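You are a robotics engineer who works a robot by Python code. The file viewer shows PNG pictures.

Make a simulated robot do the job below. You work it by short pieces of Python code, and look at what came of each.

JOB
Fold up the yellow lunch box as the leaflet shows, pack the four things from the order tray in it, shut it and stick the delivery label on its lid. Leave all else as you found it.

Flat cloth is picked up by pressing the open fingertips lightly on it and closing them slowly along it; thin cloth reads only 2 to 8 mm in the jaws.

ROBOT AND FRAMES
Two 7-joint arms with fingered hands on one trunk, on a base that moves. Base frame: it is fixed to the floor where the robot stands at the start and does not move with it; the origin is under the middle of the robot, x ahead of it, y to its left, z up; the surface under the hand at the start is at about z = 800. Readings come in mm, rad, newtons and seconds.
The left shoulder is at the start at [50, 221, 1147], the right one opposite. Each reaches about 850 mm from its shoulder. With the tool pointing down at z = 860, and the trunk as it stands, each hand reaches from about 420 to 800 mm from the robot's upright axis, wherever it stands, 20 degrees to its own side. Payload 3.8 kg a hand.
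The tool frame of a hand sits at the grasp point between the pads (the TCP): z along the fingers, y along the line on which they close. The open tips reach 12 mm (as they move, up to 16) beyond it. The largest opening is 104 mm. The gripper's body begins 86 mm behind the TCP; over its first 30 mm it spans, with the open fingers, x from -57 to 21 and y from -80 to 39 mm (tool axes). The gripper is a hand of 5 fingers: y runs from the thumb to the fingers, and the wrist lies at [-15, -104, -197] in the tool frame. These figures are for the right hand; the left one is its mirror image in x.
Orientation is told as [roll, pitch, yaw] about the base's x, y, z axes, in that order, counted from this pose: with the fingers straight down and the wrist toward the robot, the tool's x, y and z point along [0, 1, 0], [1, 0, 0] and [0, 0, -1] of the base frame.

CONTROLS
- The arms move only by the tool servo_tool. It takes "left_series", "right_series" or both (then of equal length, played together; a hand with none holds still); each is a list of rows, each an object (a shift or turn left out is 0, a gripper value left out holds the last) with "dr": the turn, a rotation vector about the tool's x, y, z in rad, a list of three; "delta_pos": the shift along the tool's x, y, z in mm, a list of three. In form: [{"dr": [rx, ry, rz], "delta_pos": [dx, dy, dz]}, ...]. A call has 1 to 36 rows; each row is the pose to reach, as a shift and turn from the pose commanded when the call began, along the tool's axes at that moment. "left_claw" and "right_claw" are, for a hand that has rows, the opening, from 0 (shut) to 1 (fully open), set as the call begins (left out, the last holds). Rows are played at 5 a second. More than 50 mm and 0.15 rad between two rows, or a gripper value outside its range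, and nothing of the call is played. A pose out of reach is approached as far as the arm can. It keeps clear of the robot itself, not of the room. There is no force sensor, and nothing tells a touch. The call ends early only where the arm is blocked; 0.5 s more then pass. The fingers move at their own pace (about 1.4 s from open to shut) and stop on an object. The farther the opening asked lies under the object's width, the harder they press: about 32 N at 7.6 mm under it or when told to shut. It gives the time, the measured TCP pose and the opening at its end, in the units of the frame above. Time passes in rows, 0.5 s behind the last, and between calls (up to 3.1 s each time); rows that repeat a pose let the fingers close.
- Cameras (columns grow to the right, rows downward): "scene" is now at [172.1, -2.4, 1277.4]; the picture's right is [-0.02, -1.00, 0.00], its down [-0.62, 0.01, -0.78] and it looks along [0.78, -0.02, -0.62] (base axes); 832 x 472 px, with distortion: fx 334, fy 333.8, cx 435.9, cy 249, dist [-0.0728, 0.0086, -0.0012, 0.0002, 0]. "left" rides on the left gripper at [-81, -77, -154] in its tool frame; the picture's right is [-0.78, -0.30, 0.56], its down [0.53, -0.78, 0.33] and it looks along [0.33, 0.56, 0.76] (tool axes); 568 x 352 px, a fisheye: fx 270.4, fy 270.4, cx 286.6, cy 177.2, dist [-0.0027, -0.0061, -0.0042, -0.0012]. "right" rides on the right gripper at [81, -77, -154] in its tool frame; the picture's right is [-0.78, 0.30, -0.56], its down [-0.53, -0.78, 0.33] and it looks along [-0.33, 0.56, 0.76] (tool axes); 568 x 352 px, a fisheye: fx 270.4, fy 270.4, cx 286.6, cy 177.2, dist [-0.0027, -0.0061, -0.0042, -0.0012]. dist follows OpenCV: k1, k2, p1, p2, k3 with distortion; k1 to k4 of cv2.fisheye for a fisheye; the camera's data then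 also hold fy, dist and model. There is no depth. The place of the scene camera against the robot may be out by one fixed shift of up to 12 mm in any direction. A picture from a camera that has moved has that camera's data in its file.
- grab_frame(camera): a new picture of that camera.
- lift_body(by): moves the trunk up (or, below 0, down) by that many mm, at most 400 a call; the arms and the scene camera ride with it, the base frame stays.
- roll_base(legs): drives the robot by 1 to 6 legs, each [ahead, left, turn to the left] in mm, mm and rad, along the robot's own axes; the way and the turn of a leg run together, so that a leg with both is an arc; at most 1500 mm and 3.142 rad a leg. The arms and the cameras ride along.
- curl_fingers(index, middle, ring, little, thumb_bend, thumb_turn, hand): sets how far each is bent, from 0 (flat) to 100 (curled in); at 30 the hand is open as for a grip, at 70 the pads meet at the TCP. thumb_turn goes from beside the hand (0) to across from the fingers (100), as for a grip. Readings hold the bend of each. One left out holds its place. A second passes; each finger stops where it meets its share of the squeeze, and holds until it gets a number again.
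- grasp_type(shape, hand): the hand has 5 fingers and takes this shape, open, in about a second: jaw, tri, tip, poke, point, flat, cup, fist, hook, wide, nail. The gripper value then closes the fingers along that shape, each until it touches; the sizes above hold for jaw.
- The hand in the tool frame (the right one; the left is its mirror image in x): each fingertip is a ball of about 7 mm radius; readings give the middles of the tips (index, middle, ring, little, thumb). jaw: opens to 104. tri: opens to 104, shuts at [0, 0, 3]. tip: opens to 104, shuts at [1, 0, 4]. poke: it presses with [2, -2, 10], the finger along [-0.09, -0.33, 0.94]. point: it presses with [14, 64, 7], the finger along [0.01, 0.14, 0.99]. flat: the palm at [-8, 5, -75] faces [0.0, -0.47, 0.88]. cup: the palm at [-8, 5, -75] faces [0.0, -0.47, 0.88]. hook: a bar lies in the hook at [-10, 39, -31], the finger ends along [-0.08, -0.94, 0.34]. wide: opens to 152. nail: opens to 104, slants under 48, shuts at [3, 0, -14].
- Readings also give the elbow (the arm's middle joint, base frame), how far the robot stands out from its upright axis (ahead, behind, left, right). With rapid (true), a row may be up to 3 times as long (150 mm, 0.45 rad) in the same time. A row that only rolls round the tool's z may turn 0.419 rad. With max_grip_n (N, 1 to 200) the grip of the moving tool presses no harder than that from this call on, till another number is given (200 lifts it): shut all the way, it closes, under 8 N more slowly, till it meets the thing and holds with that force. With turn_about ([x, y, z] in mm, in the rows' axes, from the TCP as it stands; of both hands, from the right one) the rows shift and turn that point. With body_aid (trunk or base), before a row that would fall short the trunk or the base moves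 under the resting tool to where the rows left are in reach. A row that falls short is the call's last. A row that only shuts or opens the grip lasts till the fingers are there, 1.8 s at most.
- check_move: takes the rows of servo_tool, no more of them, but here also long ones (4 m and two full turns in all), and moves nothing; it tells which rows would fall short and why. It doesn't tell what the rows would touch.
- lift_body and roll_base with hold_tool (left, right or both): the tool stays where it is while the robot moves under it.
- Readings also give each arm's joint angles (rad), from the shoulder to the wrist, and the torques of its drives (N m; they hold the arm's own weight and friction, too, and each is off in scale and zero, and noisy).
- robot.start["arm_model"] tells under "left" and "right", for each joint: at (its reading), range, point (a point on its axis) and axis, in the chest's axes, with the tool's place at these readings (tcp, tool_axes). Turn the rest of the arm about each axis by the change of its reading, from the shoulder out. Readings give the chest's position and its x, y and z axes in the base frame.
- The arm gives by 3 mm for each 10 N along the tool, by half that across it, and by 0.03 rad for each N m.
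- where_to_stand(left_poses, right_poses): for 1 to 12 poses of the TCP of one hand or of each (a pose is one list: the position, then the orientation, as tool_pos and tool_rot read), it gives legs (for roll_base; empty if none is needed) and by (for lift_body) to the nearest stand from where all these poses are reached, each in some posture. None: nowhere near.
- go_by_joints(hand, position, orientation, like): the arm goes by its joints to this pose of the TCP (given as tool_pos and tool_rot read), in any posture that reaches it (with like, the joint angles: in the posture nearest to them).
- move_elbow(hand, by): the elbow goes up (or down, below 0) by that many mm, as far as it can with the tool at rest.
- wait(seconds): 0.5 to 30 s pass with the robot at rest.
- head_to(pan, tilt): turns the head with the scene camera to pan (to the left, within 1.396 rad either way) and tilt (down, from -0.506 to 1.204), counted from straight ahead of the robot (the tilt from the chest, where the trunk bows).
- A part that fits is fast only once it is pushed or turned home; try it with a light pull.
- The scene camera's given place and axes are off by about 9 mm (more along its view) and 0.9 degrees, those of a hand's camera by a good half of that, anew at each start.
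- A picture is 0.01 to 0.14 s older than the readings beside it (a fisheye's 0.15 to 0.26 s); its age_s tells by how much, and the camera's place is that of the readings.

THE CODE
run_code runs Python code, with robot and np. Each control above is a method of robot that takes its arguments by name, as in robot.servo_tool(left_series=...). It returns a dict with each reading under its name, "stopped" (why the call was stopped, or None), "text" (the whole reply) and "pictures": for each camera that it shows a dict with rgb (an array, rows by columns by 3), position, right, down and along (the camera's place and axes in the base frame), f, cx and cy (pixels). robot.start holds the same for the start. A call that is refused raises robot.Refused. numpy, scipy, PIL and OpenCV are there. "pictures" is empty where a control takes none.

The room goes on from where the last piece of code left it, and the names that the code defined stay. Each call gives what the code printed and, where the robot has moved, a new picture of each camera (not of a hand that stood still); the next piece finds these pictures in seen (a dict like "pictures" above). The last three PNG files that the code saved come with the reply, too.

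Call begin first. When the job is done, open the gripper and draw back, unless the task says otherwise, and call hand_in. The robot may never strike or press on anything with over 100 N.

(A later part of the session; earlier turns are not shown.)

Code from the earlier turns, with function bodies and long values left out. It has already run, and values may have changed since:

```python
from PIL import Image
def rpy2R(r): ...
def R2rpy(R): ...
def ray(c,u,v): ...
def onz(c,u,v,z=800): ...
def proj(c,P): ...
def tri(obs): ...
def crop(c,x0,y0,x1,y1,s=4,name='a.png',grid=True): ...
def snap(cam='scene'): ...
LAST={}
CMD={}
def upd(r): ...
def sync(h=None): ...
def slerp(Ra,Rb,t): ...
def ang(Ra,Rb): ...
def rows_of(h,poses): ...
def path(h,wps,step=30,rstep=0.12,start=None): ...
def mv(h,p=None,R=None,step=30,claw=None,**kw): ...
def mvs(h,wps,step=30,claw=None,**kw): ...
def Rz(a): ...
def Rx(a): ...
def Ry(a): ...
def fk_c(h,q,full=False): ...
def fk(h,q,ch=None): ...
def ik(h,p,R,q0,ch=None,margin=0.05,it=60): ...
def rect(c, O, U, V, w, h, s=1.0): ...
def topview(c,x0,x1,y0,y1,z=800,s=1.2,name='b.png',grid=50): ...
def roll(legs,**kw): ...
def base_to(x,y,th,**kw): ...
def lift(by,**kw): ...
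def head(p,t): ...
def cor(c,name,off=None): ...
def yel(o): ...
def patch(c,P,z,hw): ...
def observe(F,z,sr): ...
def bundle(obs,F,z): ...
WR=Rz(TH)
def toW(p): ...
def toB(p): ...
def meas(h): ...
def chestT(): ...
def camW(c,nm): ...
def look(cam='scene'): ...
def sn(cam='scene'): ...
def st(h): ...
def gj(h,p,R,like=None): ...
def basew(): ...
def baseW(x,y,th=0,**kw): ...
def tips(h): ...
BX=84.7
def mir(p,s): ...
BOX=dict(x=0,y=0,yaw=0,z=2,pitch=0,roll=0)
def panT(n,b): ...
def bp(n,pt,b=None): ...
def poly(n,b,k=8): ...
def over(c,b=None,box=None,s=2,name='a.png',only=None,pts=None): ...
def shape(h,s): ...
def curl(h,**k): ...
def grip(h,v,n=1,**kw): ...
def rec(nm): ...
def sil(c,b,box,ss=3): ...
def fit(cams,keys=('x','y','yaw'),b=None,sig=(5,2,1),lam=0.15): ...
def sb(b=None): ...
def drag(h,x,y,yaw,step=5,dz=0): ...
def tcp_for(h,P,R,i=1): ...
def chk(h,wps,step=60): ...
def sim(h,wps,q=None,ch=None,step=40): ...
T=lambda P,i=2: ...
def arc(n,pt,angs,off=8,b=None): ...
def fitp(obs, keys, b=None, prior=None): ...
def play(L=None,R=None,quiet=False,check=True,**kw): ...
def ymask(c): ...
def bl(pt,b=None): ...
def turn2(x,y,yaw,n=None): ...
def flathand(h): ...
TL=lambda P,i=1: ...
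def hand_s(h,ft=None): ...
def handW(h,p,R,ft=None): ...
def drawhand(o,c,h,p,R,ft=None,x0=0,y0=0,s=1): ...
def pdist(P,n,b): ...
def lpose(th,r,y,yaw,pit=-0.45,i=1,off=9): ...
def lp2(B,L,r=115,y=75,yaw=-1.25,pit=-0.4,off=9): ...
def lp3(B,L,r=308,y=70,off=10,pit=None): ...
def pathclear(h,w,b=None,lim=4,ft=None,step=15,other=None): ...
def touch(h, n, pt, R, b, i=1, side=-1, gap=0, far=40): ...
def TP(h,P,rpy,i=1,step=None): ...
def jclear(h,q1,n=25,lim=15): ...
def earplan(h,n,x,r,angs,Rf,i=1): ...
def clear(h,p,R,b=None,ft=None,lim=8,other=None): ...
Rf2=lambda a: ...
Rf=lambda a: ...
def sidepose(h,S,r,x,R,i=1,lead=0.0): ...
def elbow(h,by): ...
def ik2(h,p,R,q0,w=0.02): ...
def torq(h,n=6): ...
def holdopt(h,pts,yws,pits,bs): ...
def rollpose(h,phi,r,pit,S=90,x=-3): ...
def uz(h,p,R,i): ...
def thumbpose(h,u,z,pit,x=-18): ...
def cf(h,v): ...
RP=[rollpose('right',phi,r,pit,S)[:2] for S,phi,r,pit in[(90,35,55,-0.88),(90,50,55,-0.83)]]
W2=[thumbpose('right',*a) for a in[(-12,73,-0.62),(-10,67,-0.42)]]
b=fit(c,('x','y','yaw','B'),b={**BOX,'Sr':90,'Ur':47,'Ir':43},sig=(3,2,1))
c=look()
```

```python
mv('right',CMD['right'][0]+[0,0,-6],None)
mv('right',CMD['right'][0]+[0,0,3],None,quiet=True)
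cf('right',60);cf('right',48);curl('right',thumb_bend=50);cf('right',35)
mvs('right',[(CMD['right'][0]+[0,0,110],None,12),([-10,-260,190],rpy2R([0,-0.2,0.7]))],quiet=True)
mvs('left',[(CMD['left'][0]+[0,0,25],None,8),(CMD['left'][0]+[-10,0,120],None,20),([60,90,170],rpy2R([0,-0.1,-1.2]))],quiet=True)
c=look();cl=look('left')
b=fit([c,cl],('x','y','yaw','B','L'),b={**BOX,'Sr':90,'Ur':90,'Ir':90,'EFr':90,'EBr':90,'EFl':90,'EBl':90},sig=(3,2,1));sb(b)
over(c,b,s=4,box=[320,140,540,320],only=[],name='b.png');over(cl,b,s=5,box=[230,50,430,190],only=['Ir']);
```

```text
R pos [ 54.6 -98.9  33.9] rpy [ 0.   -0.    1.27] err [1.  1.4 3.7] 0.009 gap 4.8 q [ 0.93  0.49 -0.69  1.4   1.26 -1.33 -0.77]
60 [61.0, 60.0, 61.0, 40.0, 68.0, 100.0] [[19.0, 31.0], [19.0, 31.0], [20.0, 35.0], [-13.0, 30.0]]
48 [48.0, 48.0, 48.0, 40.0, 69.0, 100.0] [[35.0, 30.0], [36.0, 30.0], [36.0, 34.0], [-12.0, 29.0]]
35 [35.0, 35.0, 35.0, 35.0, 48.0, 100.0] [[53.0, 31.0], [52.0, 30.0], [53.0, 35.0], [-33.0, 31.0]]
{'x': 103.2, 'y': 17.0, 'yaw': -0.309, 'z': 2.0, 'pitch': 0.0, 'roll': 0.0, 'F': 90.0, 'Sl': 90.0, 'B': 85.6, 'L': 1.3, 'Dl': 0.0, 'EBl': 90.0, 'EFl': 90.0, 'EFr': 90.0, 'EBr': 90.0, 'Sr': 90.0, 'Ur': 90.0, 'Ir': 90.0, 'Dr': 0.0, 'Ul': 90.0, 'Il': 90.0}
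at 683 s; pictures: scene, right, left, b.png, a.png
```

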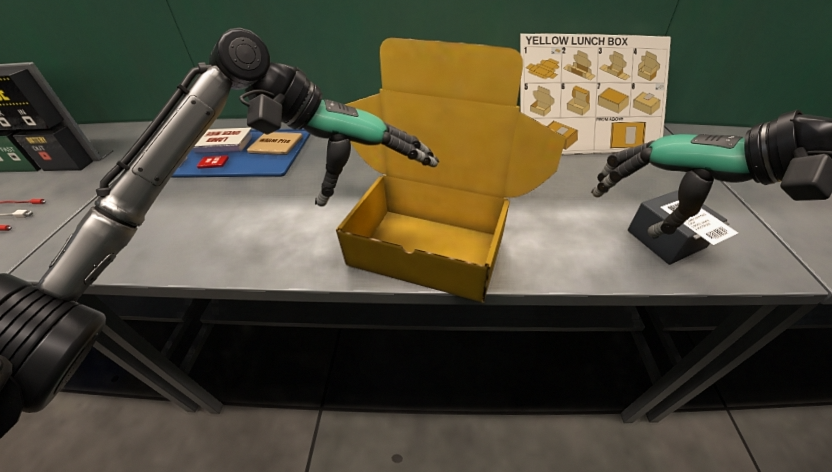

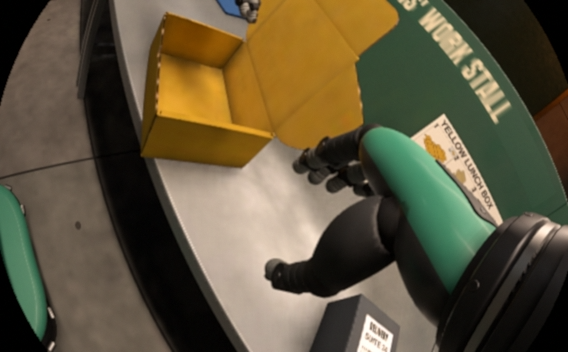

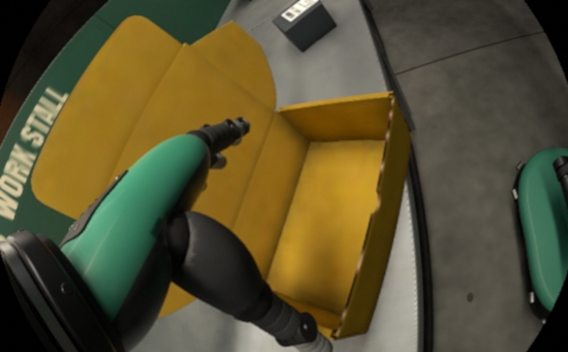

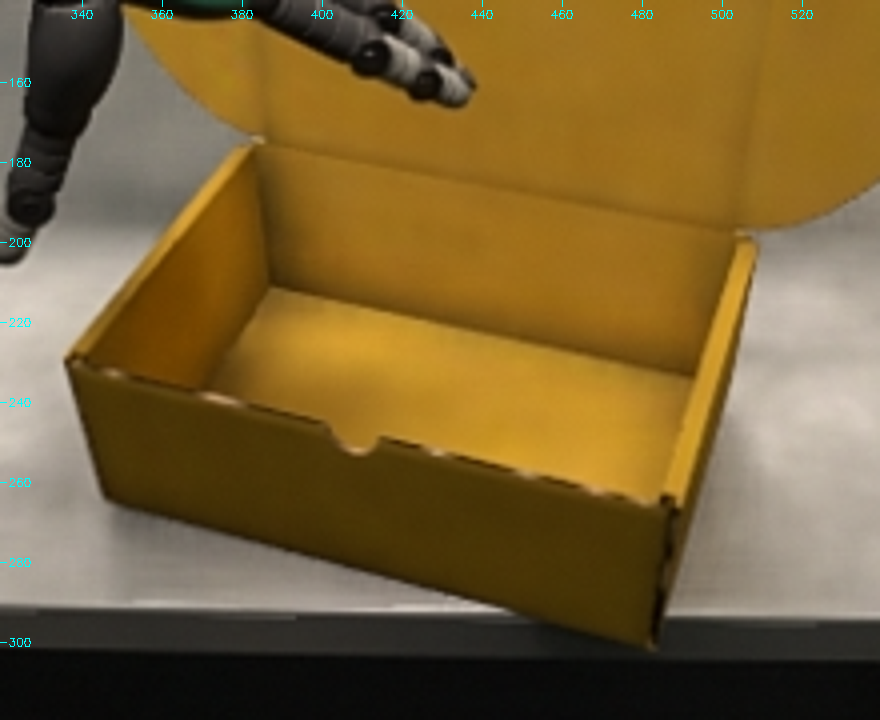

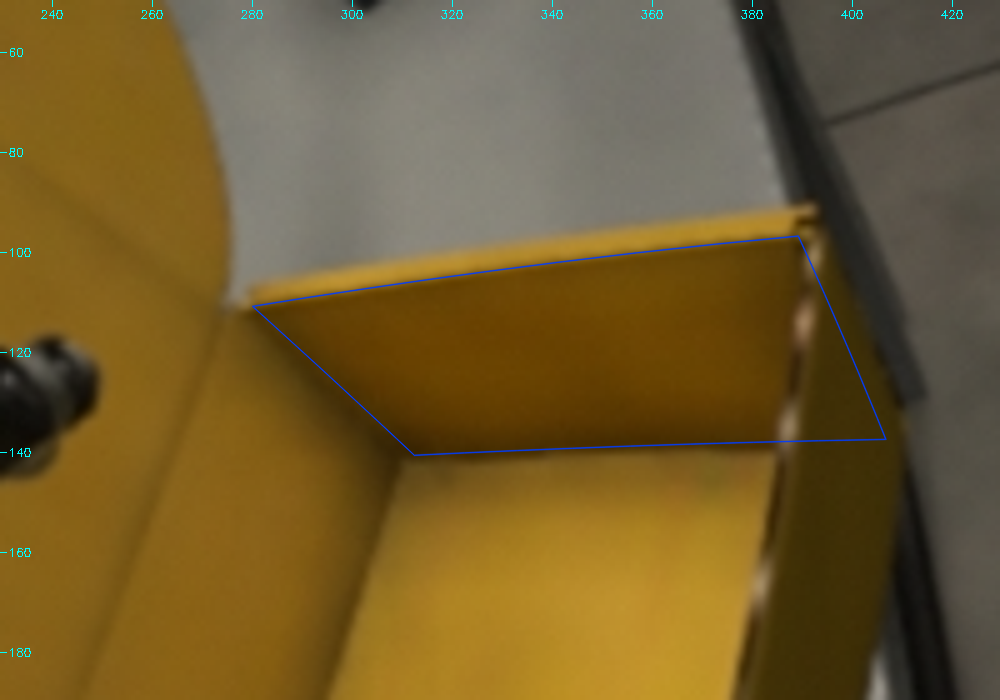

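```python
BOX.update(b);BOX.update(B=88,L=-1)
mv('left',[0,70,170],rpy2R([0,0,-0.4]),quiet=True)
shape('left','jaw');grip('left',0.5,2)
P=bp('F',[-BX-57,-20,-1]);RL=rpy2R([0,0,BOX['yaw']])
w=[([P[0],P[1],150],RL),(P,RL,20)];print(pathclear('left',w));mvs('left',w)
grip('left',0,2)
drag('left',135,60,-0.13,step=8)
grip('left',0.5,2)
mvs('left',[(CMD['left'][0]+[0,0,100],None,20),([-40,260,220],rpy2R([0,-0.3,-0.2]))],quiet=True)
c=look();BOX.update(fit(c,('x','y','yaw','B'),sig=(9,5,2,1)));sb()
mv('right',[-100,-230,260],rpy2R([0,-0.2,0.3]),quiet=True)
baseW(-440,480,0)
head(0.1,0.6);cT=look();crop(cT,290,100,520,240,5)
```

```text
{}
L pos [16.  26.  59.9] rpy [ 0.    0.   -0.31] err [0.6 1.9 0.9] 0.001 gap 52.0 q [ 0.94  0.48 -0.96  1.86  0.52 -1.4   0.71]
L pos [48.6 52.4 58.8] rpy [-0.    0.   -0.13] err [ 1.1  1.1 -0.2] 0.005 gap 0.0 q [ 0.95  0.46 -0.92  1.77  0.46 -1.43  0.8 ]
{'x': 133.4, 'y': 65.6, 'yaw': -0.04, 'z': 2.0, 'pitch': 0.0, 'roll': 0.0, 'F': 90.0, 'Sl': 90.0, 'B': 87.9, 'L': -1.0, 'Dl': 0.0, 'EBl': 90.0, 'EFl': 90.0, 'EFr': 90.0, 'EBr': 90.0, 'Sr': 90.0, 'Ur': 90.0, 'Ir': 90.0, 'Dr': 0.0, 'Ul': 90.0, 'Il': 90.0}
[] None [-77.2, 648.3, 0.142]
base [-435.306  485.849   -0.002]
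at 706 s; pictures: scene, right, left, a.png
```

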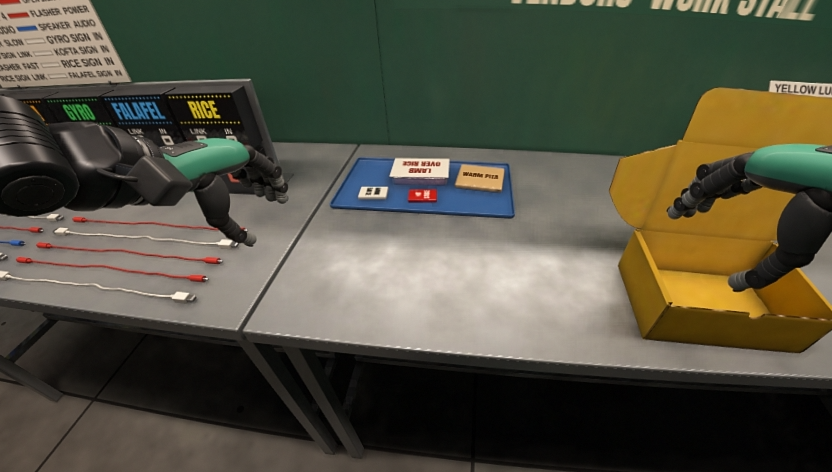

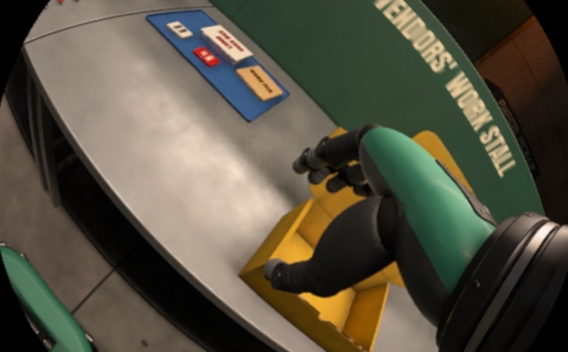

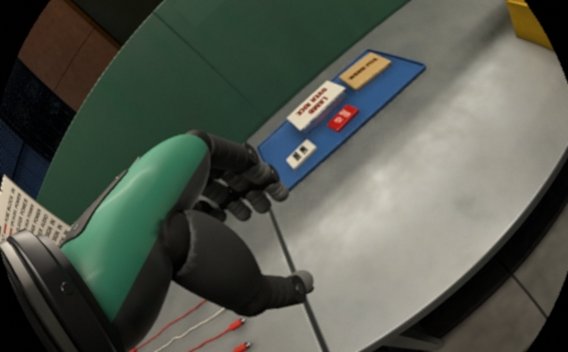

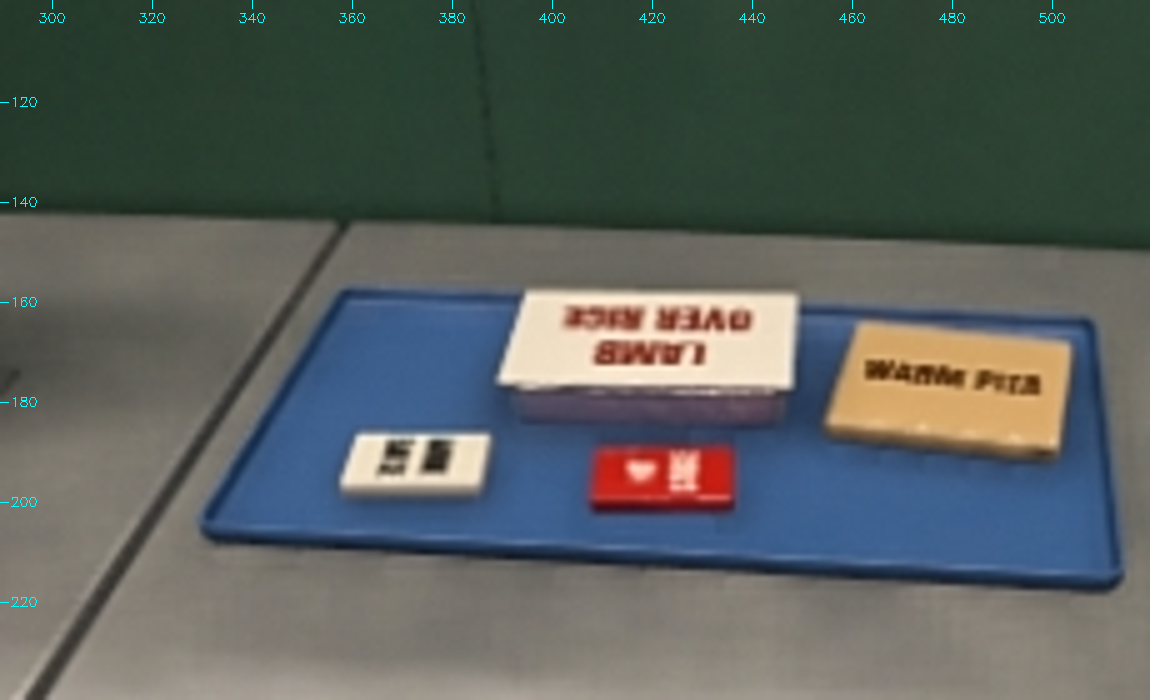

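```python
clT=sn('left');crT=sn('right')
for n,uv,z in [('lambFL',(389.5,176.5),40),('lambFR',(448.5,177),40),('lambBR',(449.5,158.5),40),('lambBL',(394.5,158),40),('pitaFL',(454.5,185),16),('pitaFR',(501.5,188.5),16),('pitaBR',(504,168.5),16),('pitaBL',(461,164),16),('whFL',(357.5,197.5),14),('whBR',(388,186.5),14),('redFL',(407.5,199.5),14),('redBR',(436.5,189),14),('trayFL',(330,204),8),('trayFR',(514,214),8)]: print(n,onz(cT,*uv,z).round())
def poseB(p,R): return toB(p).tolist()+R2rpy(WR@R).tolist()
for pit in(0,-0.3):
    r=robot.where_to_stand(left_poses=[poseB([520,660,20],rpy2R([0,pit,0])),poseB([520,660,120],rpy2R([0,pit,0]))]);print(r['text'])
print(LAST['trunk travel left (down, up)'],LAST['stands out'])
```

```text
lambFL [450. 694.  40.]
lambFR [461. 547.  40.]
lambBR [560. 552.  40.]
lambBL [550. 702.  40.]
pitaFL [464. 531.  16.]
pitaFR [459. 413.  16.]
pitaBR [563. 402.  16.]
pitaBL [577. 521.  16.]
whFL [388. 764.  14.]
whBR [445. 700.  14.]
redFL [391. 640.  14.]
redBR [444. 575.  14.]
trayFL [363. 827.   8.]
trayFR [364. 387.   8.]
legs: [[300.0, 0.0, 0.0]]
by: -100.0
legs: [[225.0, 0.0, 0.0]]
by: -100.0
[-226.0, 230.0] [528.0, 379.0, 582.0, 577.0]
at 706 s; pictures: scene
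```

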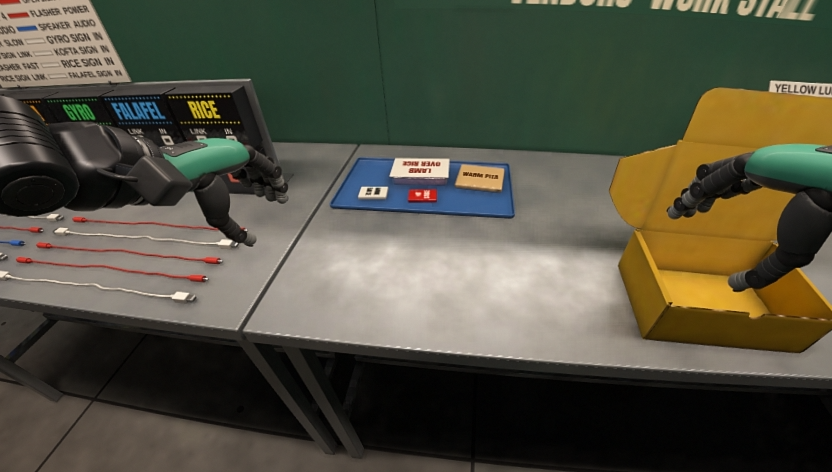

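```python
shape('left','fist')
ims=[];UC=[]
for p,r in[([-120,760,60],[0,0.1,-1.5]),([-150,800,-120],[0,-0.1,-1.5])]:
    try:
        mv('left',p,rpy2R(r));robot.wait(seconds=0.5);cc=look('left');UC.append(cc);crop(cc,0,0,568,352,2,'ab'[len(UC)-1]+'.png')
    except RuntimeError as e: print(e)
```

```text
L pos [-119.1  758.6   58.9] rpy [-0.   0.1 -1.5] err [ 0.9 -1.4 -1.1] 0.004 gap 0.2 q [-0.32  1.16  0.33  2.26  1.65 -1.39 -1.01]
L pos [-150.   796.8 -119.8] rpy [-0.  -0.1 -1.5] err [ 0.  -3.2  0.2] 0.006 gap 0.2 q [-0.41  0.89  0.13  1.82  1.65 -1.23 -1.63]
at 713 s; pictures: scene, left, a.png, b.png
```

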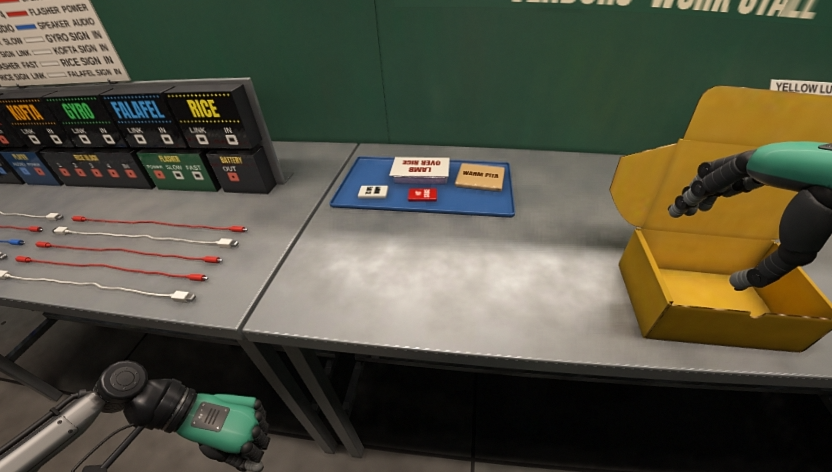

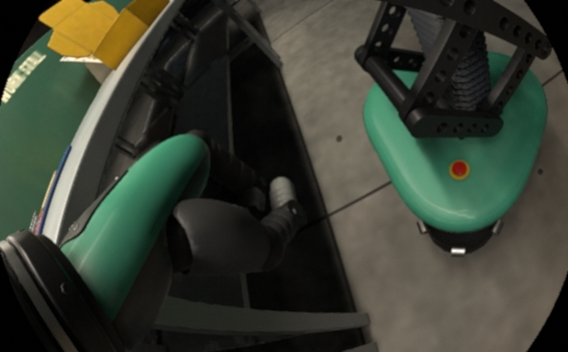

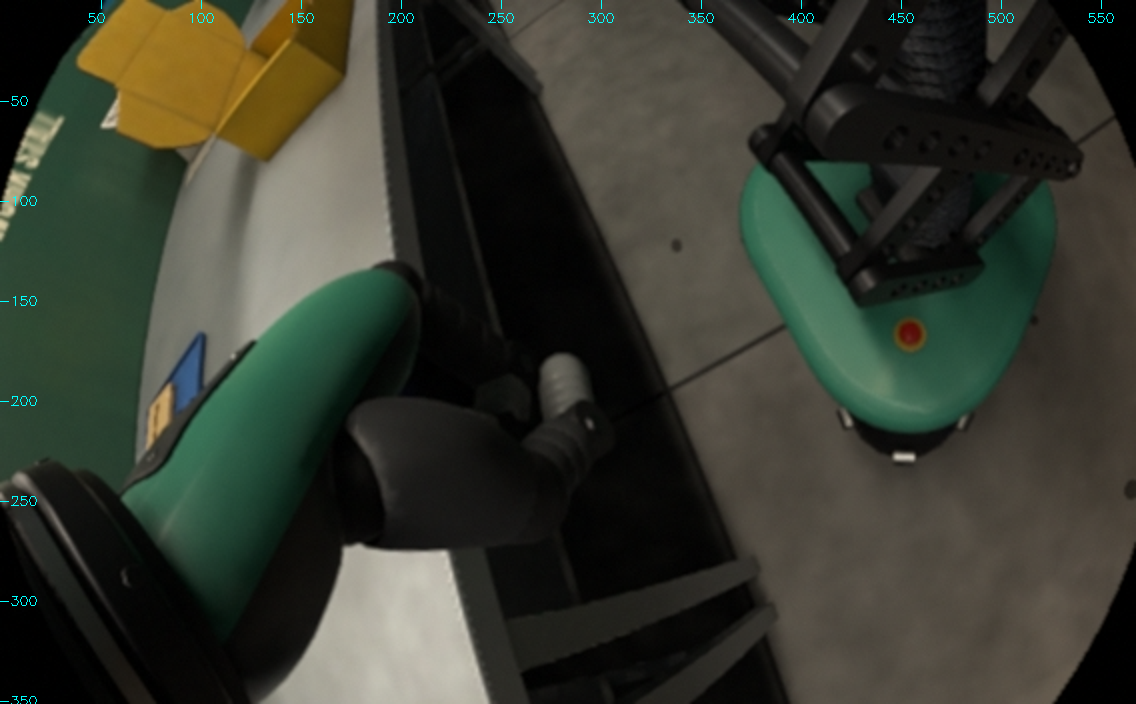

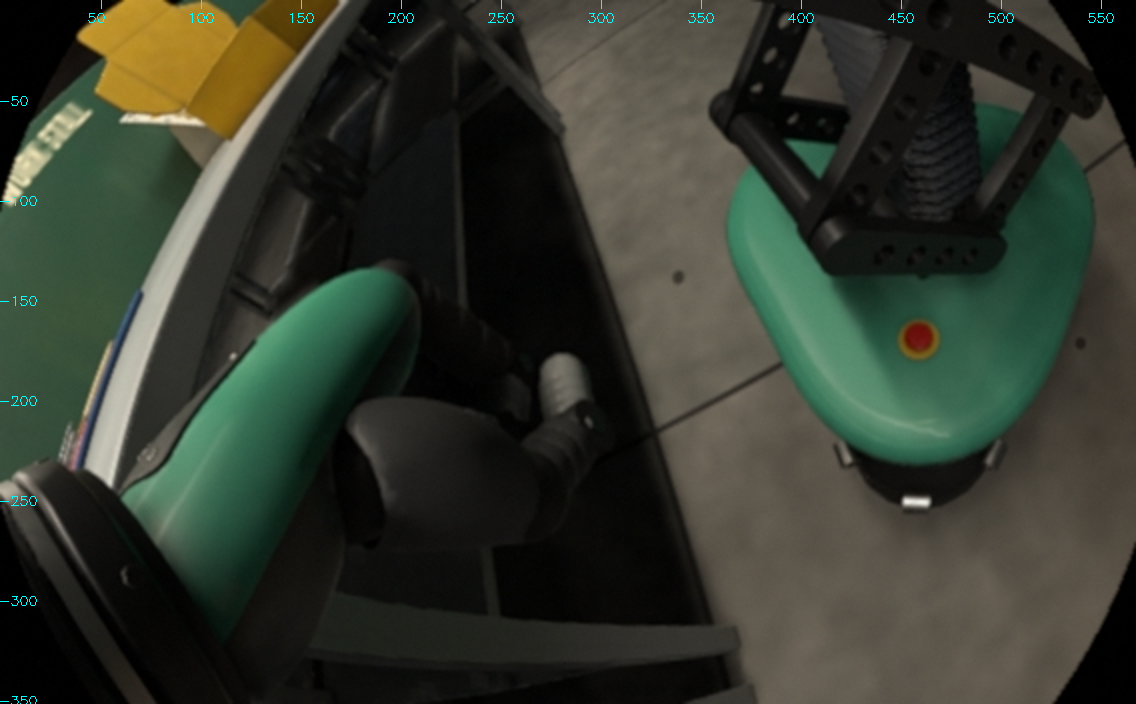

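```python
for n,a,b_ in [('wheelFL',(422,208),(421,227)),('wheelL',(451,229),(458,251)),('estop',(454,166),(459,170)),('linkR',(381,72),(361,55)),('linkLlow',(432,144),(413,123)),('legfoot',(377,284),(367,319)),('dot',(338,122),(339,138))]:
    P,e=tri([(UC[0],*a),(UC[1],*b_)]);print(n,P.round(),e)
for z in(-650,-600,-550): print(z,[onz(UC[1],*uv,z).round() for uv in[(364,115),(385,170),(410,210)]],[onz(UC[0],*uv,z).round() for uv in[(370,110),(392,160),(415,195)]])
print('mat',[onz(UC[1],*uv,-800).round() for uv in[(283,75),(329,215),(360,320)]])
for z in(-600,-500,-400): print('shelf',z,onz(UC[1],231,120,z).round(),onz(UC[1],245,290,z).round(),onz(UC[0],238,120,z).round())
print(basew(),chestT())
```

```text
wheelFL [-220.  663. -647.] [[-0.5, 0.5], [0.6, -0.6]]
wheelL [-276.  765. -639.] [[0.1, -0.1], [-0.2, 0.2]]
estop [-361.  616. -563.] [[-0.3, 0.2], [0.3, -0.2]]
linkR [-298.  380. -331.] [[-0.2, 0.1], [0.2, -0.2]]
linkLlow [-296.  610. -331.] [[-1.0, 0.7], [1.2, -1.0]]
legfoot [  33.  820. -766.] [[0.2, -0.4], [-0.3, 0.5]]
dot [ -82.  129. -796.] [[-0.1, 0.1], [0.1, -0.1]]
-650 [array([-222.,  233., -650.]), array([-196.,  462., -650.]), array([-210.,  607., -650.])] [array([-230.,  255., -650.]), array([-207.,  470., -650.]), array([-220.,  614., -650.])]
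-600 [array([-224.,  281., -600.]), array([-199.,  493., -600.]), array([-212.,  627., -600.])] [array([-228.,  287., -600.]), array([-207.,  490., -600.]), array([-219.,  625., -600.])]
-550 [array([-225.,  329., -550.]), array([-203.,  524., -550.]), array([-214.,  647., -550.])] [array([-227.,  319., -550.]), array([-206.,  509., -550.]), array([-218.,  636., -550.])]
mat [array([  63., -562., -800.]), array([  66.,  421., -800.]), array([  66.,  812., -800.])]
shelf -600 [ 321. -172. -600.] [ 330.  645. -600.] [ 297.  -52. -600.]
shelf -500 [ 231.   -4. -500.] [ 238.  682. -500.] [ 235.   54. -500.]
shelf -400 [ 141.  165. -400.] [ 147.  720. -400.] [ 174.  159. -400.]
[-435.335  485.651   -0.002] (array([-426.565,  486.198,  352.2  ]), array([[ 0.99 ,  0.001,  0.141],
       [-0.001,  1.   , -0.   ],
       [-0.141,  0.   ,  0.99 ]]))
at 713 s; pictures: none, as the robot has not moved
```

```python
mvs('left',[([-130,780,120],rpy2R([0,-0.1,-1.2])),([-20,720,200],rpy2R([0,-0.2,-0.4]))],quiet=True)
mv('right',[-130,200,250],rpy2R([0,-0.1,0.4]),quiet=True)
baseW(-320,430,-0.35)
head(0.55,0.6)
TV=[cT,look()]
for p,r in[([400,740,130],[0,-0.35,-0.25]),([420,600,120],[0,-0.3,-0.6])]:
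    try:
        mv('left',p,rpy2R(r));robot.wait(seconds=0.5);TV.append(look('left'))
    except RuntimeError as e: print(e)
Image.fromarray(np.hstack([x['rgb'] for x in TV[2:]])).save('a.png')
```

```text
Traceback (most recent call last):
  File "code113", line 3, in <module>
    mv('right',[-130,200,250],rpy2R([0,-0.1,0.4]),quiet=True)
    ~~^^^^^^^^^^^^^^^^^^^^^^^^^^^^^^^^^^^^^^^^^^^^^^^^^^^^^^^
  File "code4", line 54, in mv
    return play(**{h[0].upper():s},**kw)
  File "code34", line 12, in play
    if 'every row is in reach' not in t: raise RuntimeError(f'PRECHECK [{n} rows] '+'\n'.join(l for l in t.split('\n') if 'fingertips' not in l))
                                         ^^^^^^^^^^^^^^^^^^^^^^^^^^^^^^^^^^^^^^^^^^^^^^^^^^^^^^^^^^^^^^^^^^^^^^^^^^^^^^^^^^^^^^^^^^^^^^^^^^^^^^^^
RuntimeError: PRECHECK [5 rows] right hand would fall short: row 1, 2, 3, 4, 5 (row 1: joint 4 at its end (1 is at the shoulder); short by 14.0 mm and 0.017 rad; the last pose is in reach with the trunk moved by -100.0 mm; with body_aid the robot looks for a place from which the rows are in reach)
at 717 s; pictures: scene, left
```

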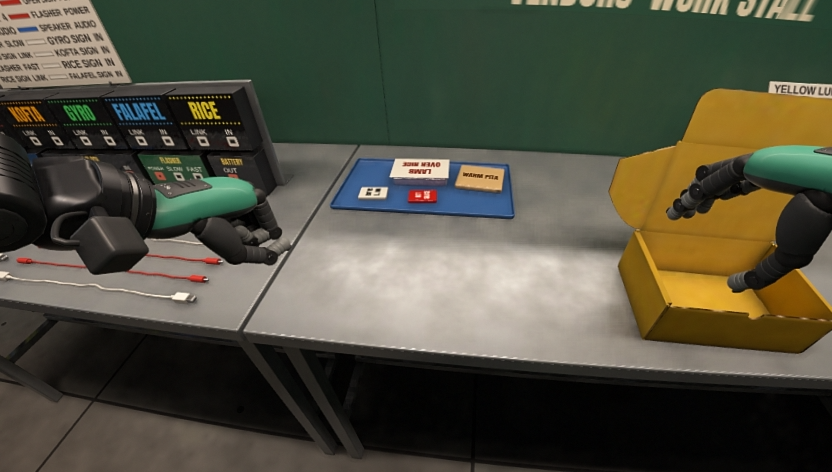

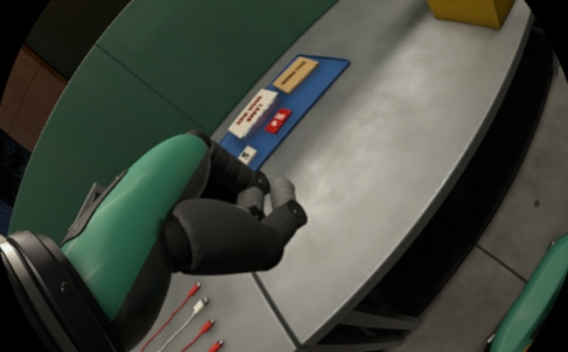

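```python
baseW(-320,430,-0.35)
head(0.55,0.6)
TV=[cT,look()]
for p,r in[([400,740,130],[0,-0.35,-0.25]),([420,600,120],[0,-0.3,-0.6])]:
    try:
        mv('left',p,rpy2R(r));robot.wait(seconds=0.5);TV.append(look('left'))
    except RuntimeError as e: print(e)
Image.fromarray(np.hstack([x['rgb'] for x in TV[2:]])).save('a.png')
```

```text
[] None [42.5, 610.0, -0.209]
base [-322.347  430.756   -0.353]
L pos [400.1 739.4 128.6] rpy [ 0.   -0.35 -0.26] err [ 0.1 -0.6 -1.4] 0.007 gap 0.2 q [-0.29  1.63  0.19  1.58  1.32 -0.35  0.35]
L pos [421.5 601.5 119.8] rpy [ 0.01 -0.3  -0.6 ] err [ 1.5  1.5 -0.2] 0.008 gap 0.2 q [-0.95  1.97  0.73  1.44  2.11 -0.28 -0.34]
at 728 s; pictures: scene, right, left, a.png
```

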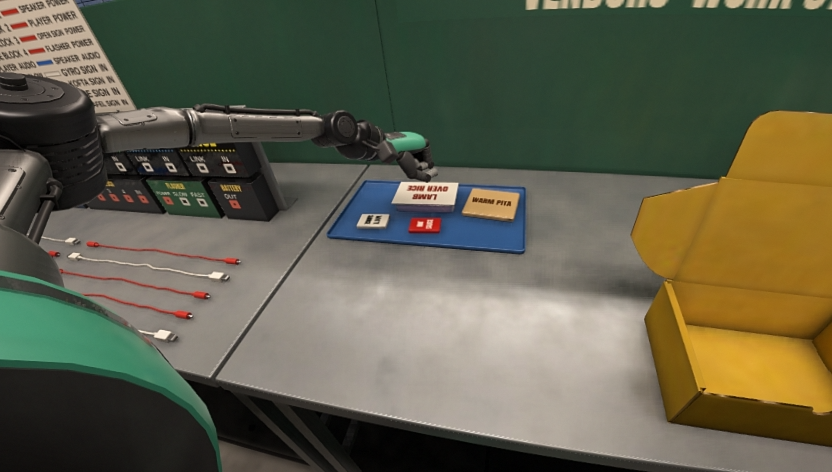

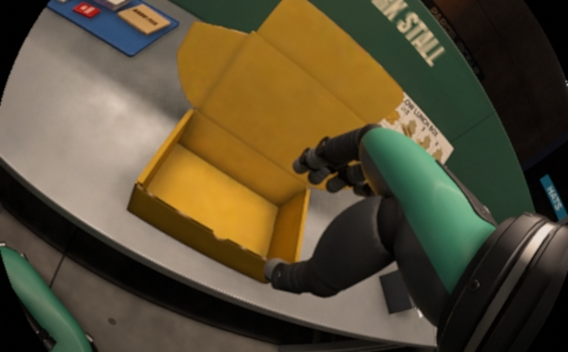

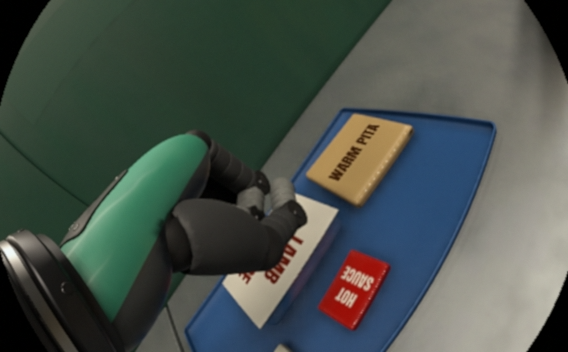

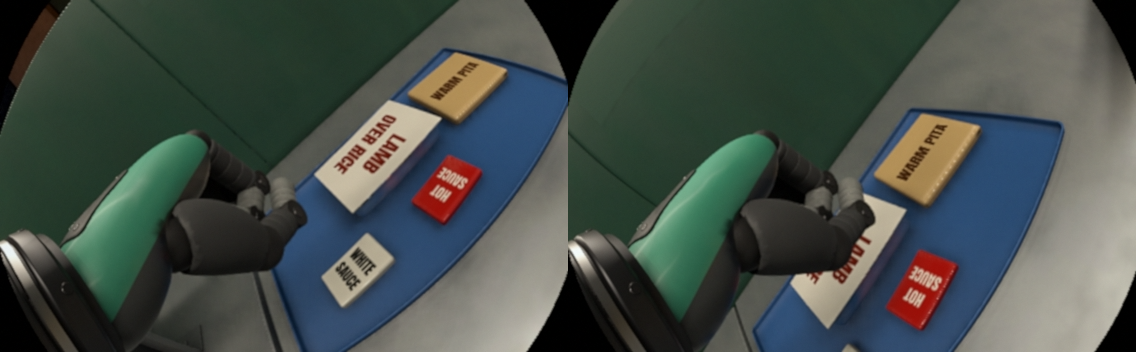

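```python
mv('left',[440,690,150],rpy2R([0,0.05,-0.45]));robot.wait(seconds=0.5);TV.append(look('left'))
crop(TV[2],300,30,520,320,4,'a.png');crop(TV[4],260,0,520,260,4,'b.png');crop(TV[1],340,170,540,250,6,'c.png')
```

```text
L pos [441.  690.5 151.3] rpy [-0.    0.05 -0.45] err [1.  0.5 1.3] 0.004 gap 0.2 q [-0.95  2.15  0.74  0.99  2.22 -0.8  -0.35]
at 730 s; pictures: scene, left, a.png, b.png, c.png
```

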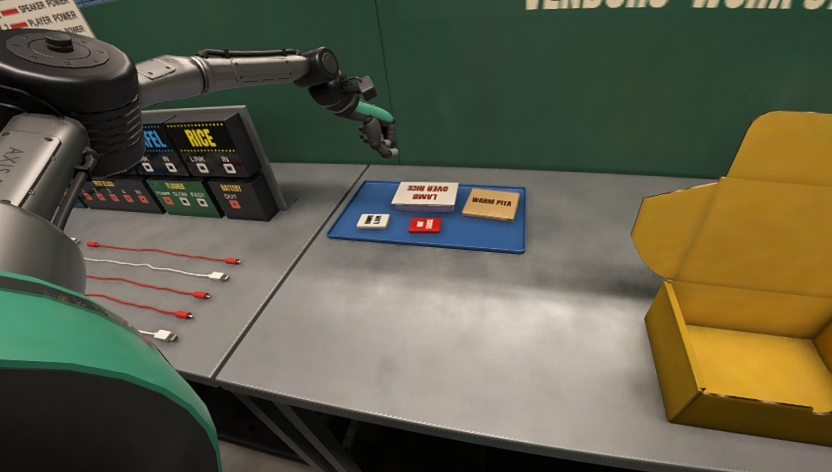

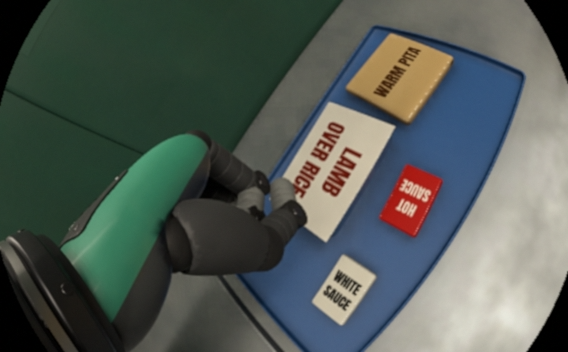

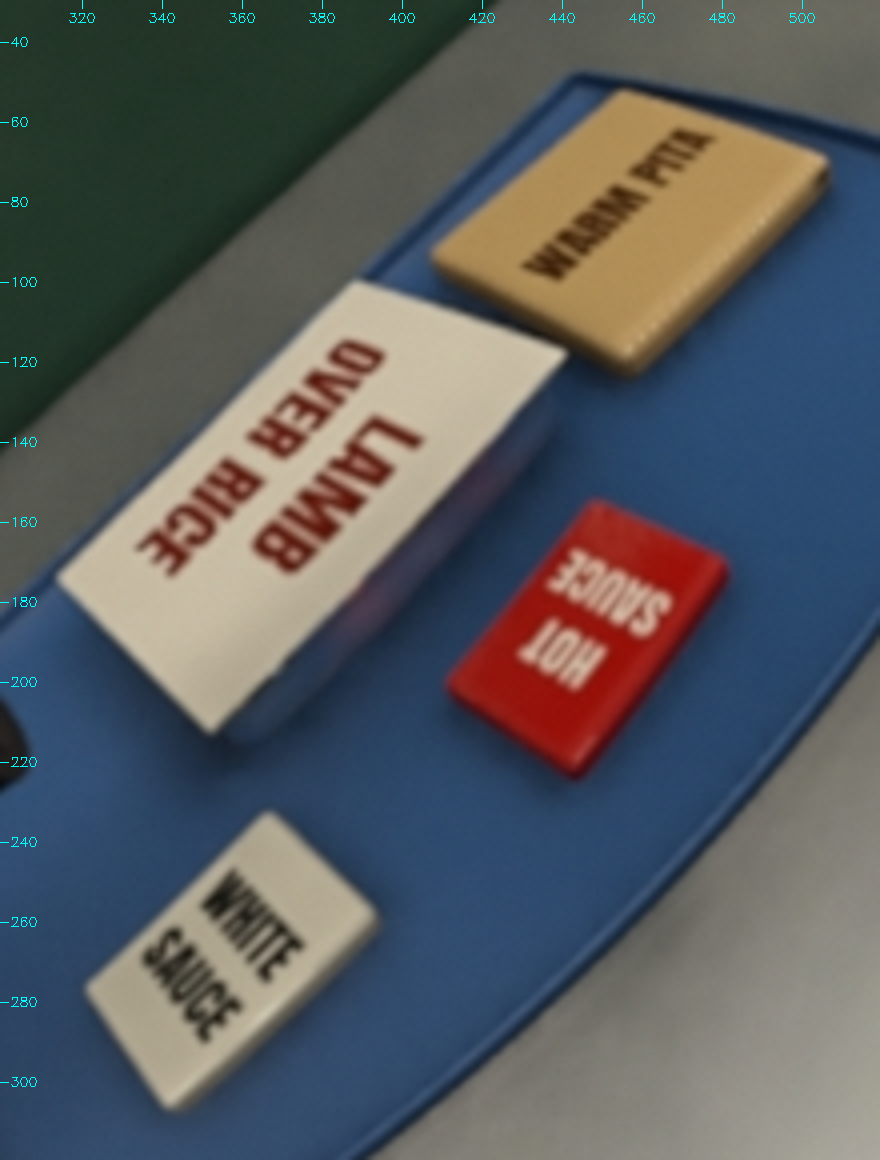

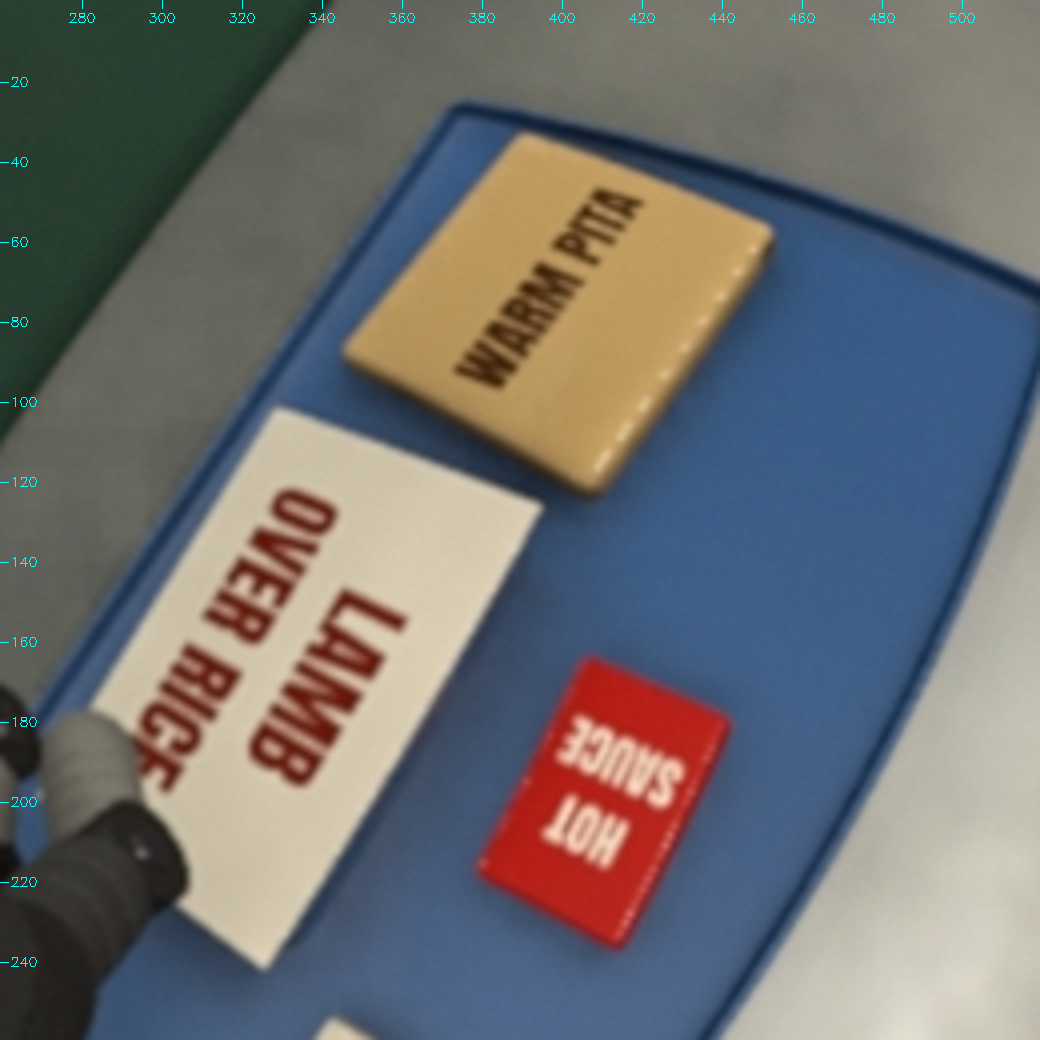

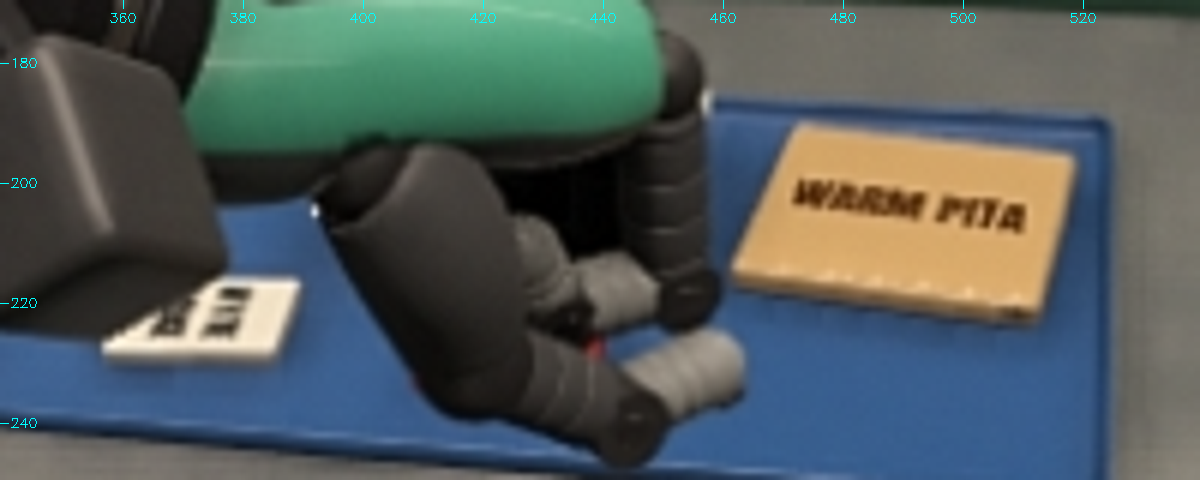

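```python
TV[1]=sn()
A_,B_=TV[2],TV[4]
for n,a,b_,s in [('lambFL',(352.5,213.5),(325.5,242),(389.5,176.5)),('lambFR',(441.5,117.5),(395.5,126),(448.5,177)),('lambBR',(388.5,99.5),(328.5,100.5),(449.5,158.5)),('pitaBR',(455,51.5),(390,32.5),(504,168.5)),('pitaBL',(407,93),(345,86.5),(461,164)),('pitaFR',(506,69),(452.5,57),(501.5,188.5)),('redBR',(448,153.5),(406.5,163),(436.5,189)),('redBL',(411,200),(378.5,217),(410.5,189)),('trayBR',(442,47),(373,24.5),(508,163.5))]:
    P,e=tri([(A_,*a),(B_,*b_),(cT,*s)]);print(n,P.round(1),e)
o=[topview(B_,340,640,380,820,z,1.6,None,50) for z in(14,42)]
Image.fromarray(np.vstack(o)).save('a.png')
```

```text
lambFL [463.9 699.4  31.9] [[-0.5, 0.2], [0.9, -1.2], [-0.5, -0.0]]
lambFR [471.4 548.3  33.6] [[-0.0, 0.4], [0.2, -1.2], [-0.4, 0.1]]
lambBR [573.  553.7  33.1] [[-0.2, 0.2], [0.2, -0.6], [-0.2, 0.1]]
pitaBR [563.5 402.7  16.3] [[0.1, 0.8], [0.2, -0.7], [-0.1, -0.2]]
pitaBL [574.1 520.5  18.1] [[-0.3, 0.1], [0.3, 0.2], [0.2, -0.1]]
pitaFR [457.6 414.   16. ] [[0.1, 0.4], [-0.1, -1.3], [-0.4, 0.3]]
redBR [443.8 575.8  14.1] [[0.1, 0.6], [0.2, -1.1], [-0.3, -0.0]]
redBL [437.2 642.9  13.6] [[0.1, -0.3], [0.7, -2.1], [-1.1, 0.2]]
trayBR [605.6 388.9  10.7] [[0.5, 0.8], [-0.1, -0.4], [-0.0, -0.3]]
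at 730 s; pictures: a.png
```

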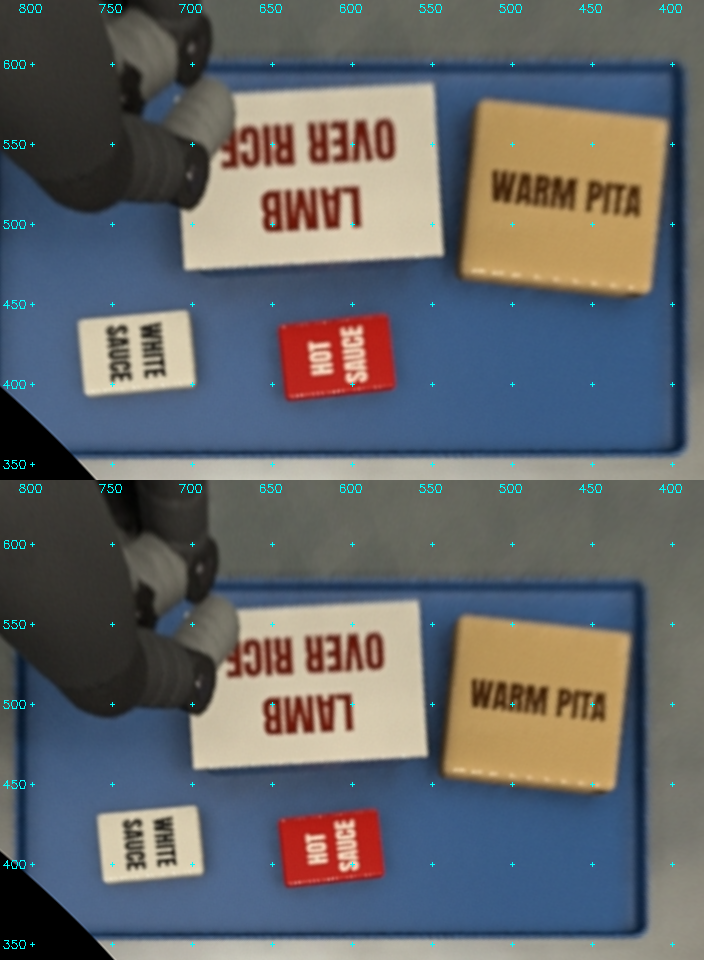

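```python
mv('left',[360,690,170],rpy2R([0,0,-0.1]),quiet=True)
baseW(-272,425,-0.35)
shape('left','wide');grip('left',0.79,2,max_grip_n=14);print(LAST['left_finger_gap'],LAST['left_fingertips'])
RL=rpy2R([0,0,0.05]);pL=np.array([518.5,626.5-6,0])
o=ik2('left',pL+[0,0,110],RL,[1.2,0.7,-0.4,0.8,0.4,-1.3,0.6]);print(o,jclear('left',o[0]))
gj('left',pL+[0,0,110],RL,o[0])
print(chk('left',[(pL+[0,0,15],RL)]))
```

```text
[] None [96.5, 609.8, -0.209]
base [-268.935  422.804   -0.353]
119.6 [[-5.4, 66.0, -2.4], [11.5, 66.7, -0.5], [26.9, 68.1, -4.7], [44.1, 64.9, -24.9], [-0.3, -67.3, -4.3]]
(array([ 1.078,  0.695, -0.416,  1.084,  0.549, -1.273,  0.376]), np.float64(0.1), np.float64(0.0), array([105., 713., 229.])) ({}, array([164., 175., 164., 139., 110.,  83.,  68.,  73., 103.]))
L pos [518.5 620.3 111.4] rpy [0.   0.01 0.05] err [-0.  -0.2  1.4] 0.006 gap 119.7 q [ 1.08  0.7  -0.42  1.08  0.55 -1.28  0.38]
every row is in reach [2 rows]
at 739 s; pictures: scene, right, left
```

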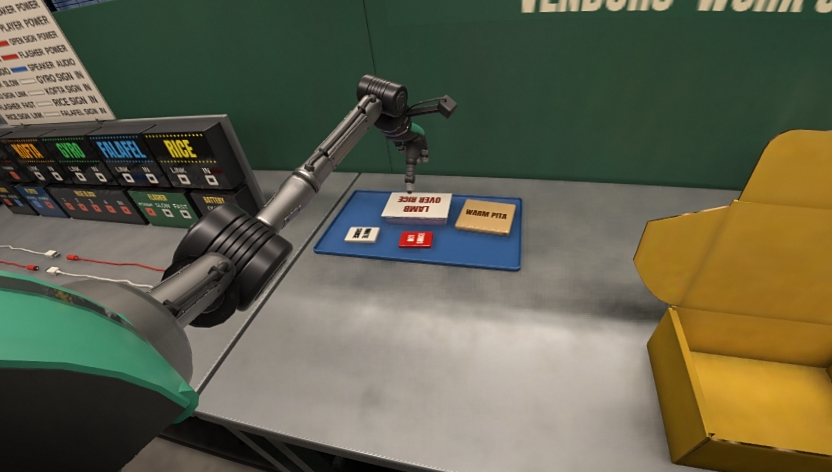

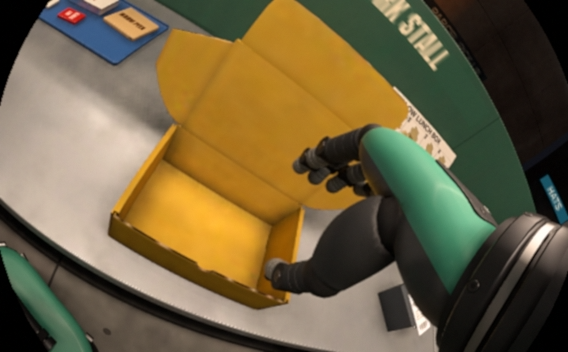

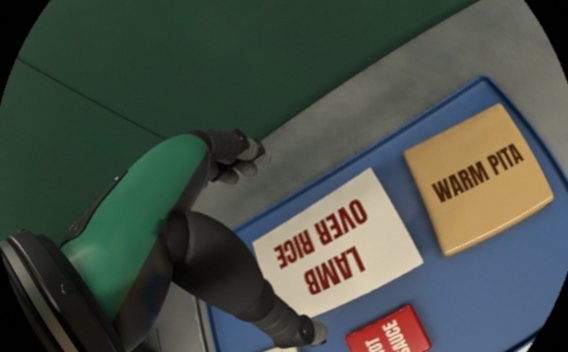

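```python
cl=sn('left');print(onz(cl,372,167.5,33).round(1),onz(cl,423.5,262,33).round(1))
pL=np.array([520,622.5,0])
mvs('left',[(pL+[0,0,50],RL,20),(pL+[0,0,18],RL,8)]);print(tips('left'))
grip('left',0.4,3,max_grip_n=14);print(st('left'),LAST['left_fingertips'])
mvs('left',[(pL+[0,0,35],RL,5),(pL+[-5,0,90],RL,12)]);print(LAST['left_fingertips'])
```

```text
[570.2 553.9  33. ] [471.1 549.4  33. ]
L pos [520.4 621.4  18.2] rpy [0.   0.01 0.05] err [ 0.4 -1.1  0.2] 0.006 gap 119.7 q [ 0.98  0.64 -0.43  0.95  0.52 -1.07  0.37]
[[586.564 619.179  20.204]
 [586.443 636.093  18.3  ]
 [586.485 652.413  22.295]
 [583.23  668.576  42.71 ]
 [453.164 618.191  21.604]]
L pos [520.  620.7  20.6] rpy [0.   0.   0.05] err [-0.  -1.8  2.6] 0.005 gap 91.3 q [ 0.98  0.64 -0.43  0.96  0.52 -1.07  0.37] [[-5.7, 60.4, 1.5], [10.9, 49.2, 3.9], [28.1, 50.2, -0.1], [42.3, 58.4, -18.7], [-1.1, -58.2, 1.3]]
L pos [516.6 622.6  88.9] rpy [ 0.   -0.    0.05] err [ 1.6  0.1 -1.1] 0.003 gap 89.2 q [ 1.03  0.7  -0.4   1.09  0.54 -1.24  0.38]
[[-6.1, 57.3, 3.2], [11.0, 47.8, 3.7], [27.1, 47.6, 0.2], [42.2, 49.6, -15.1], [-0.4, -60.2, 0.2]]
at 744 s; pictures: scene, left
```

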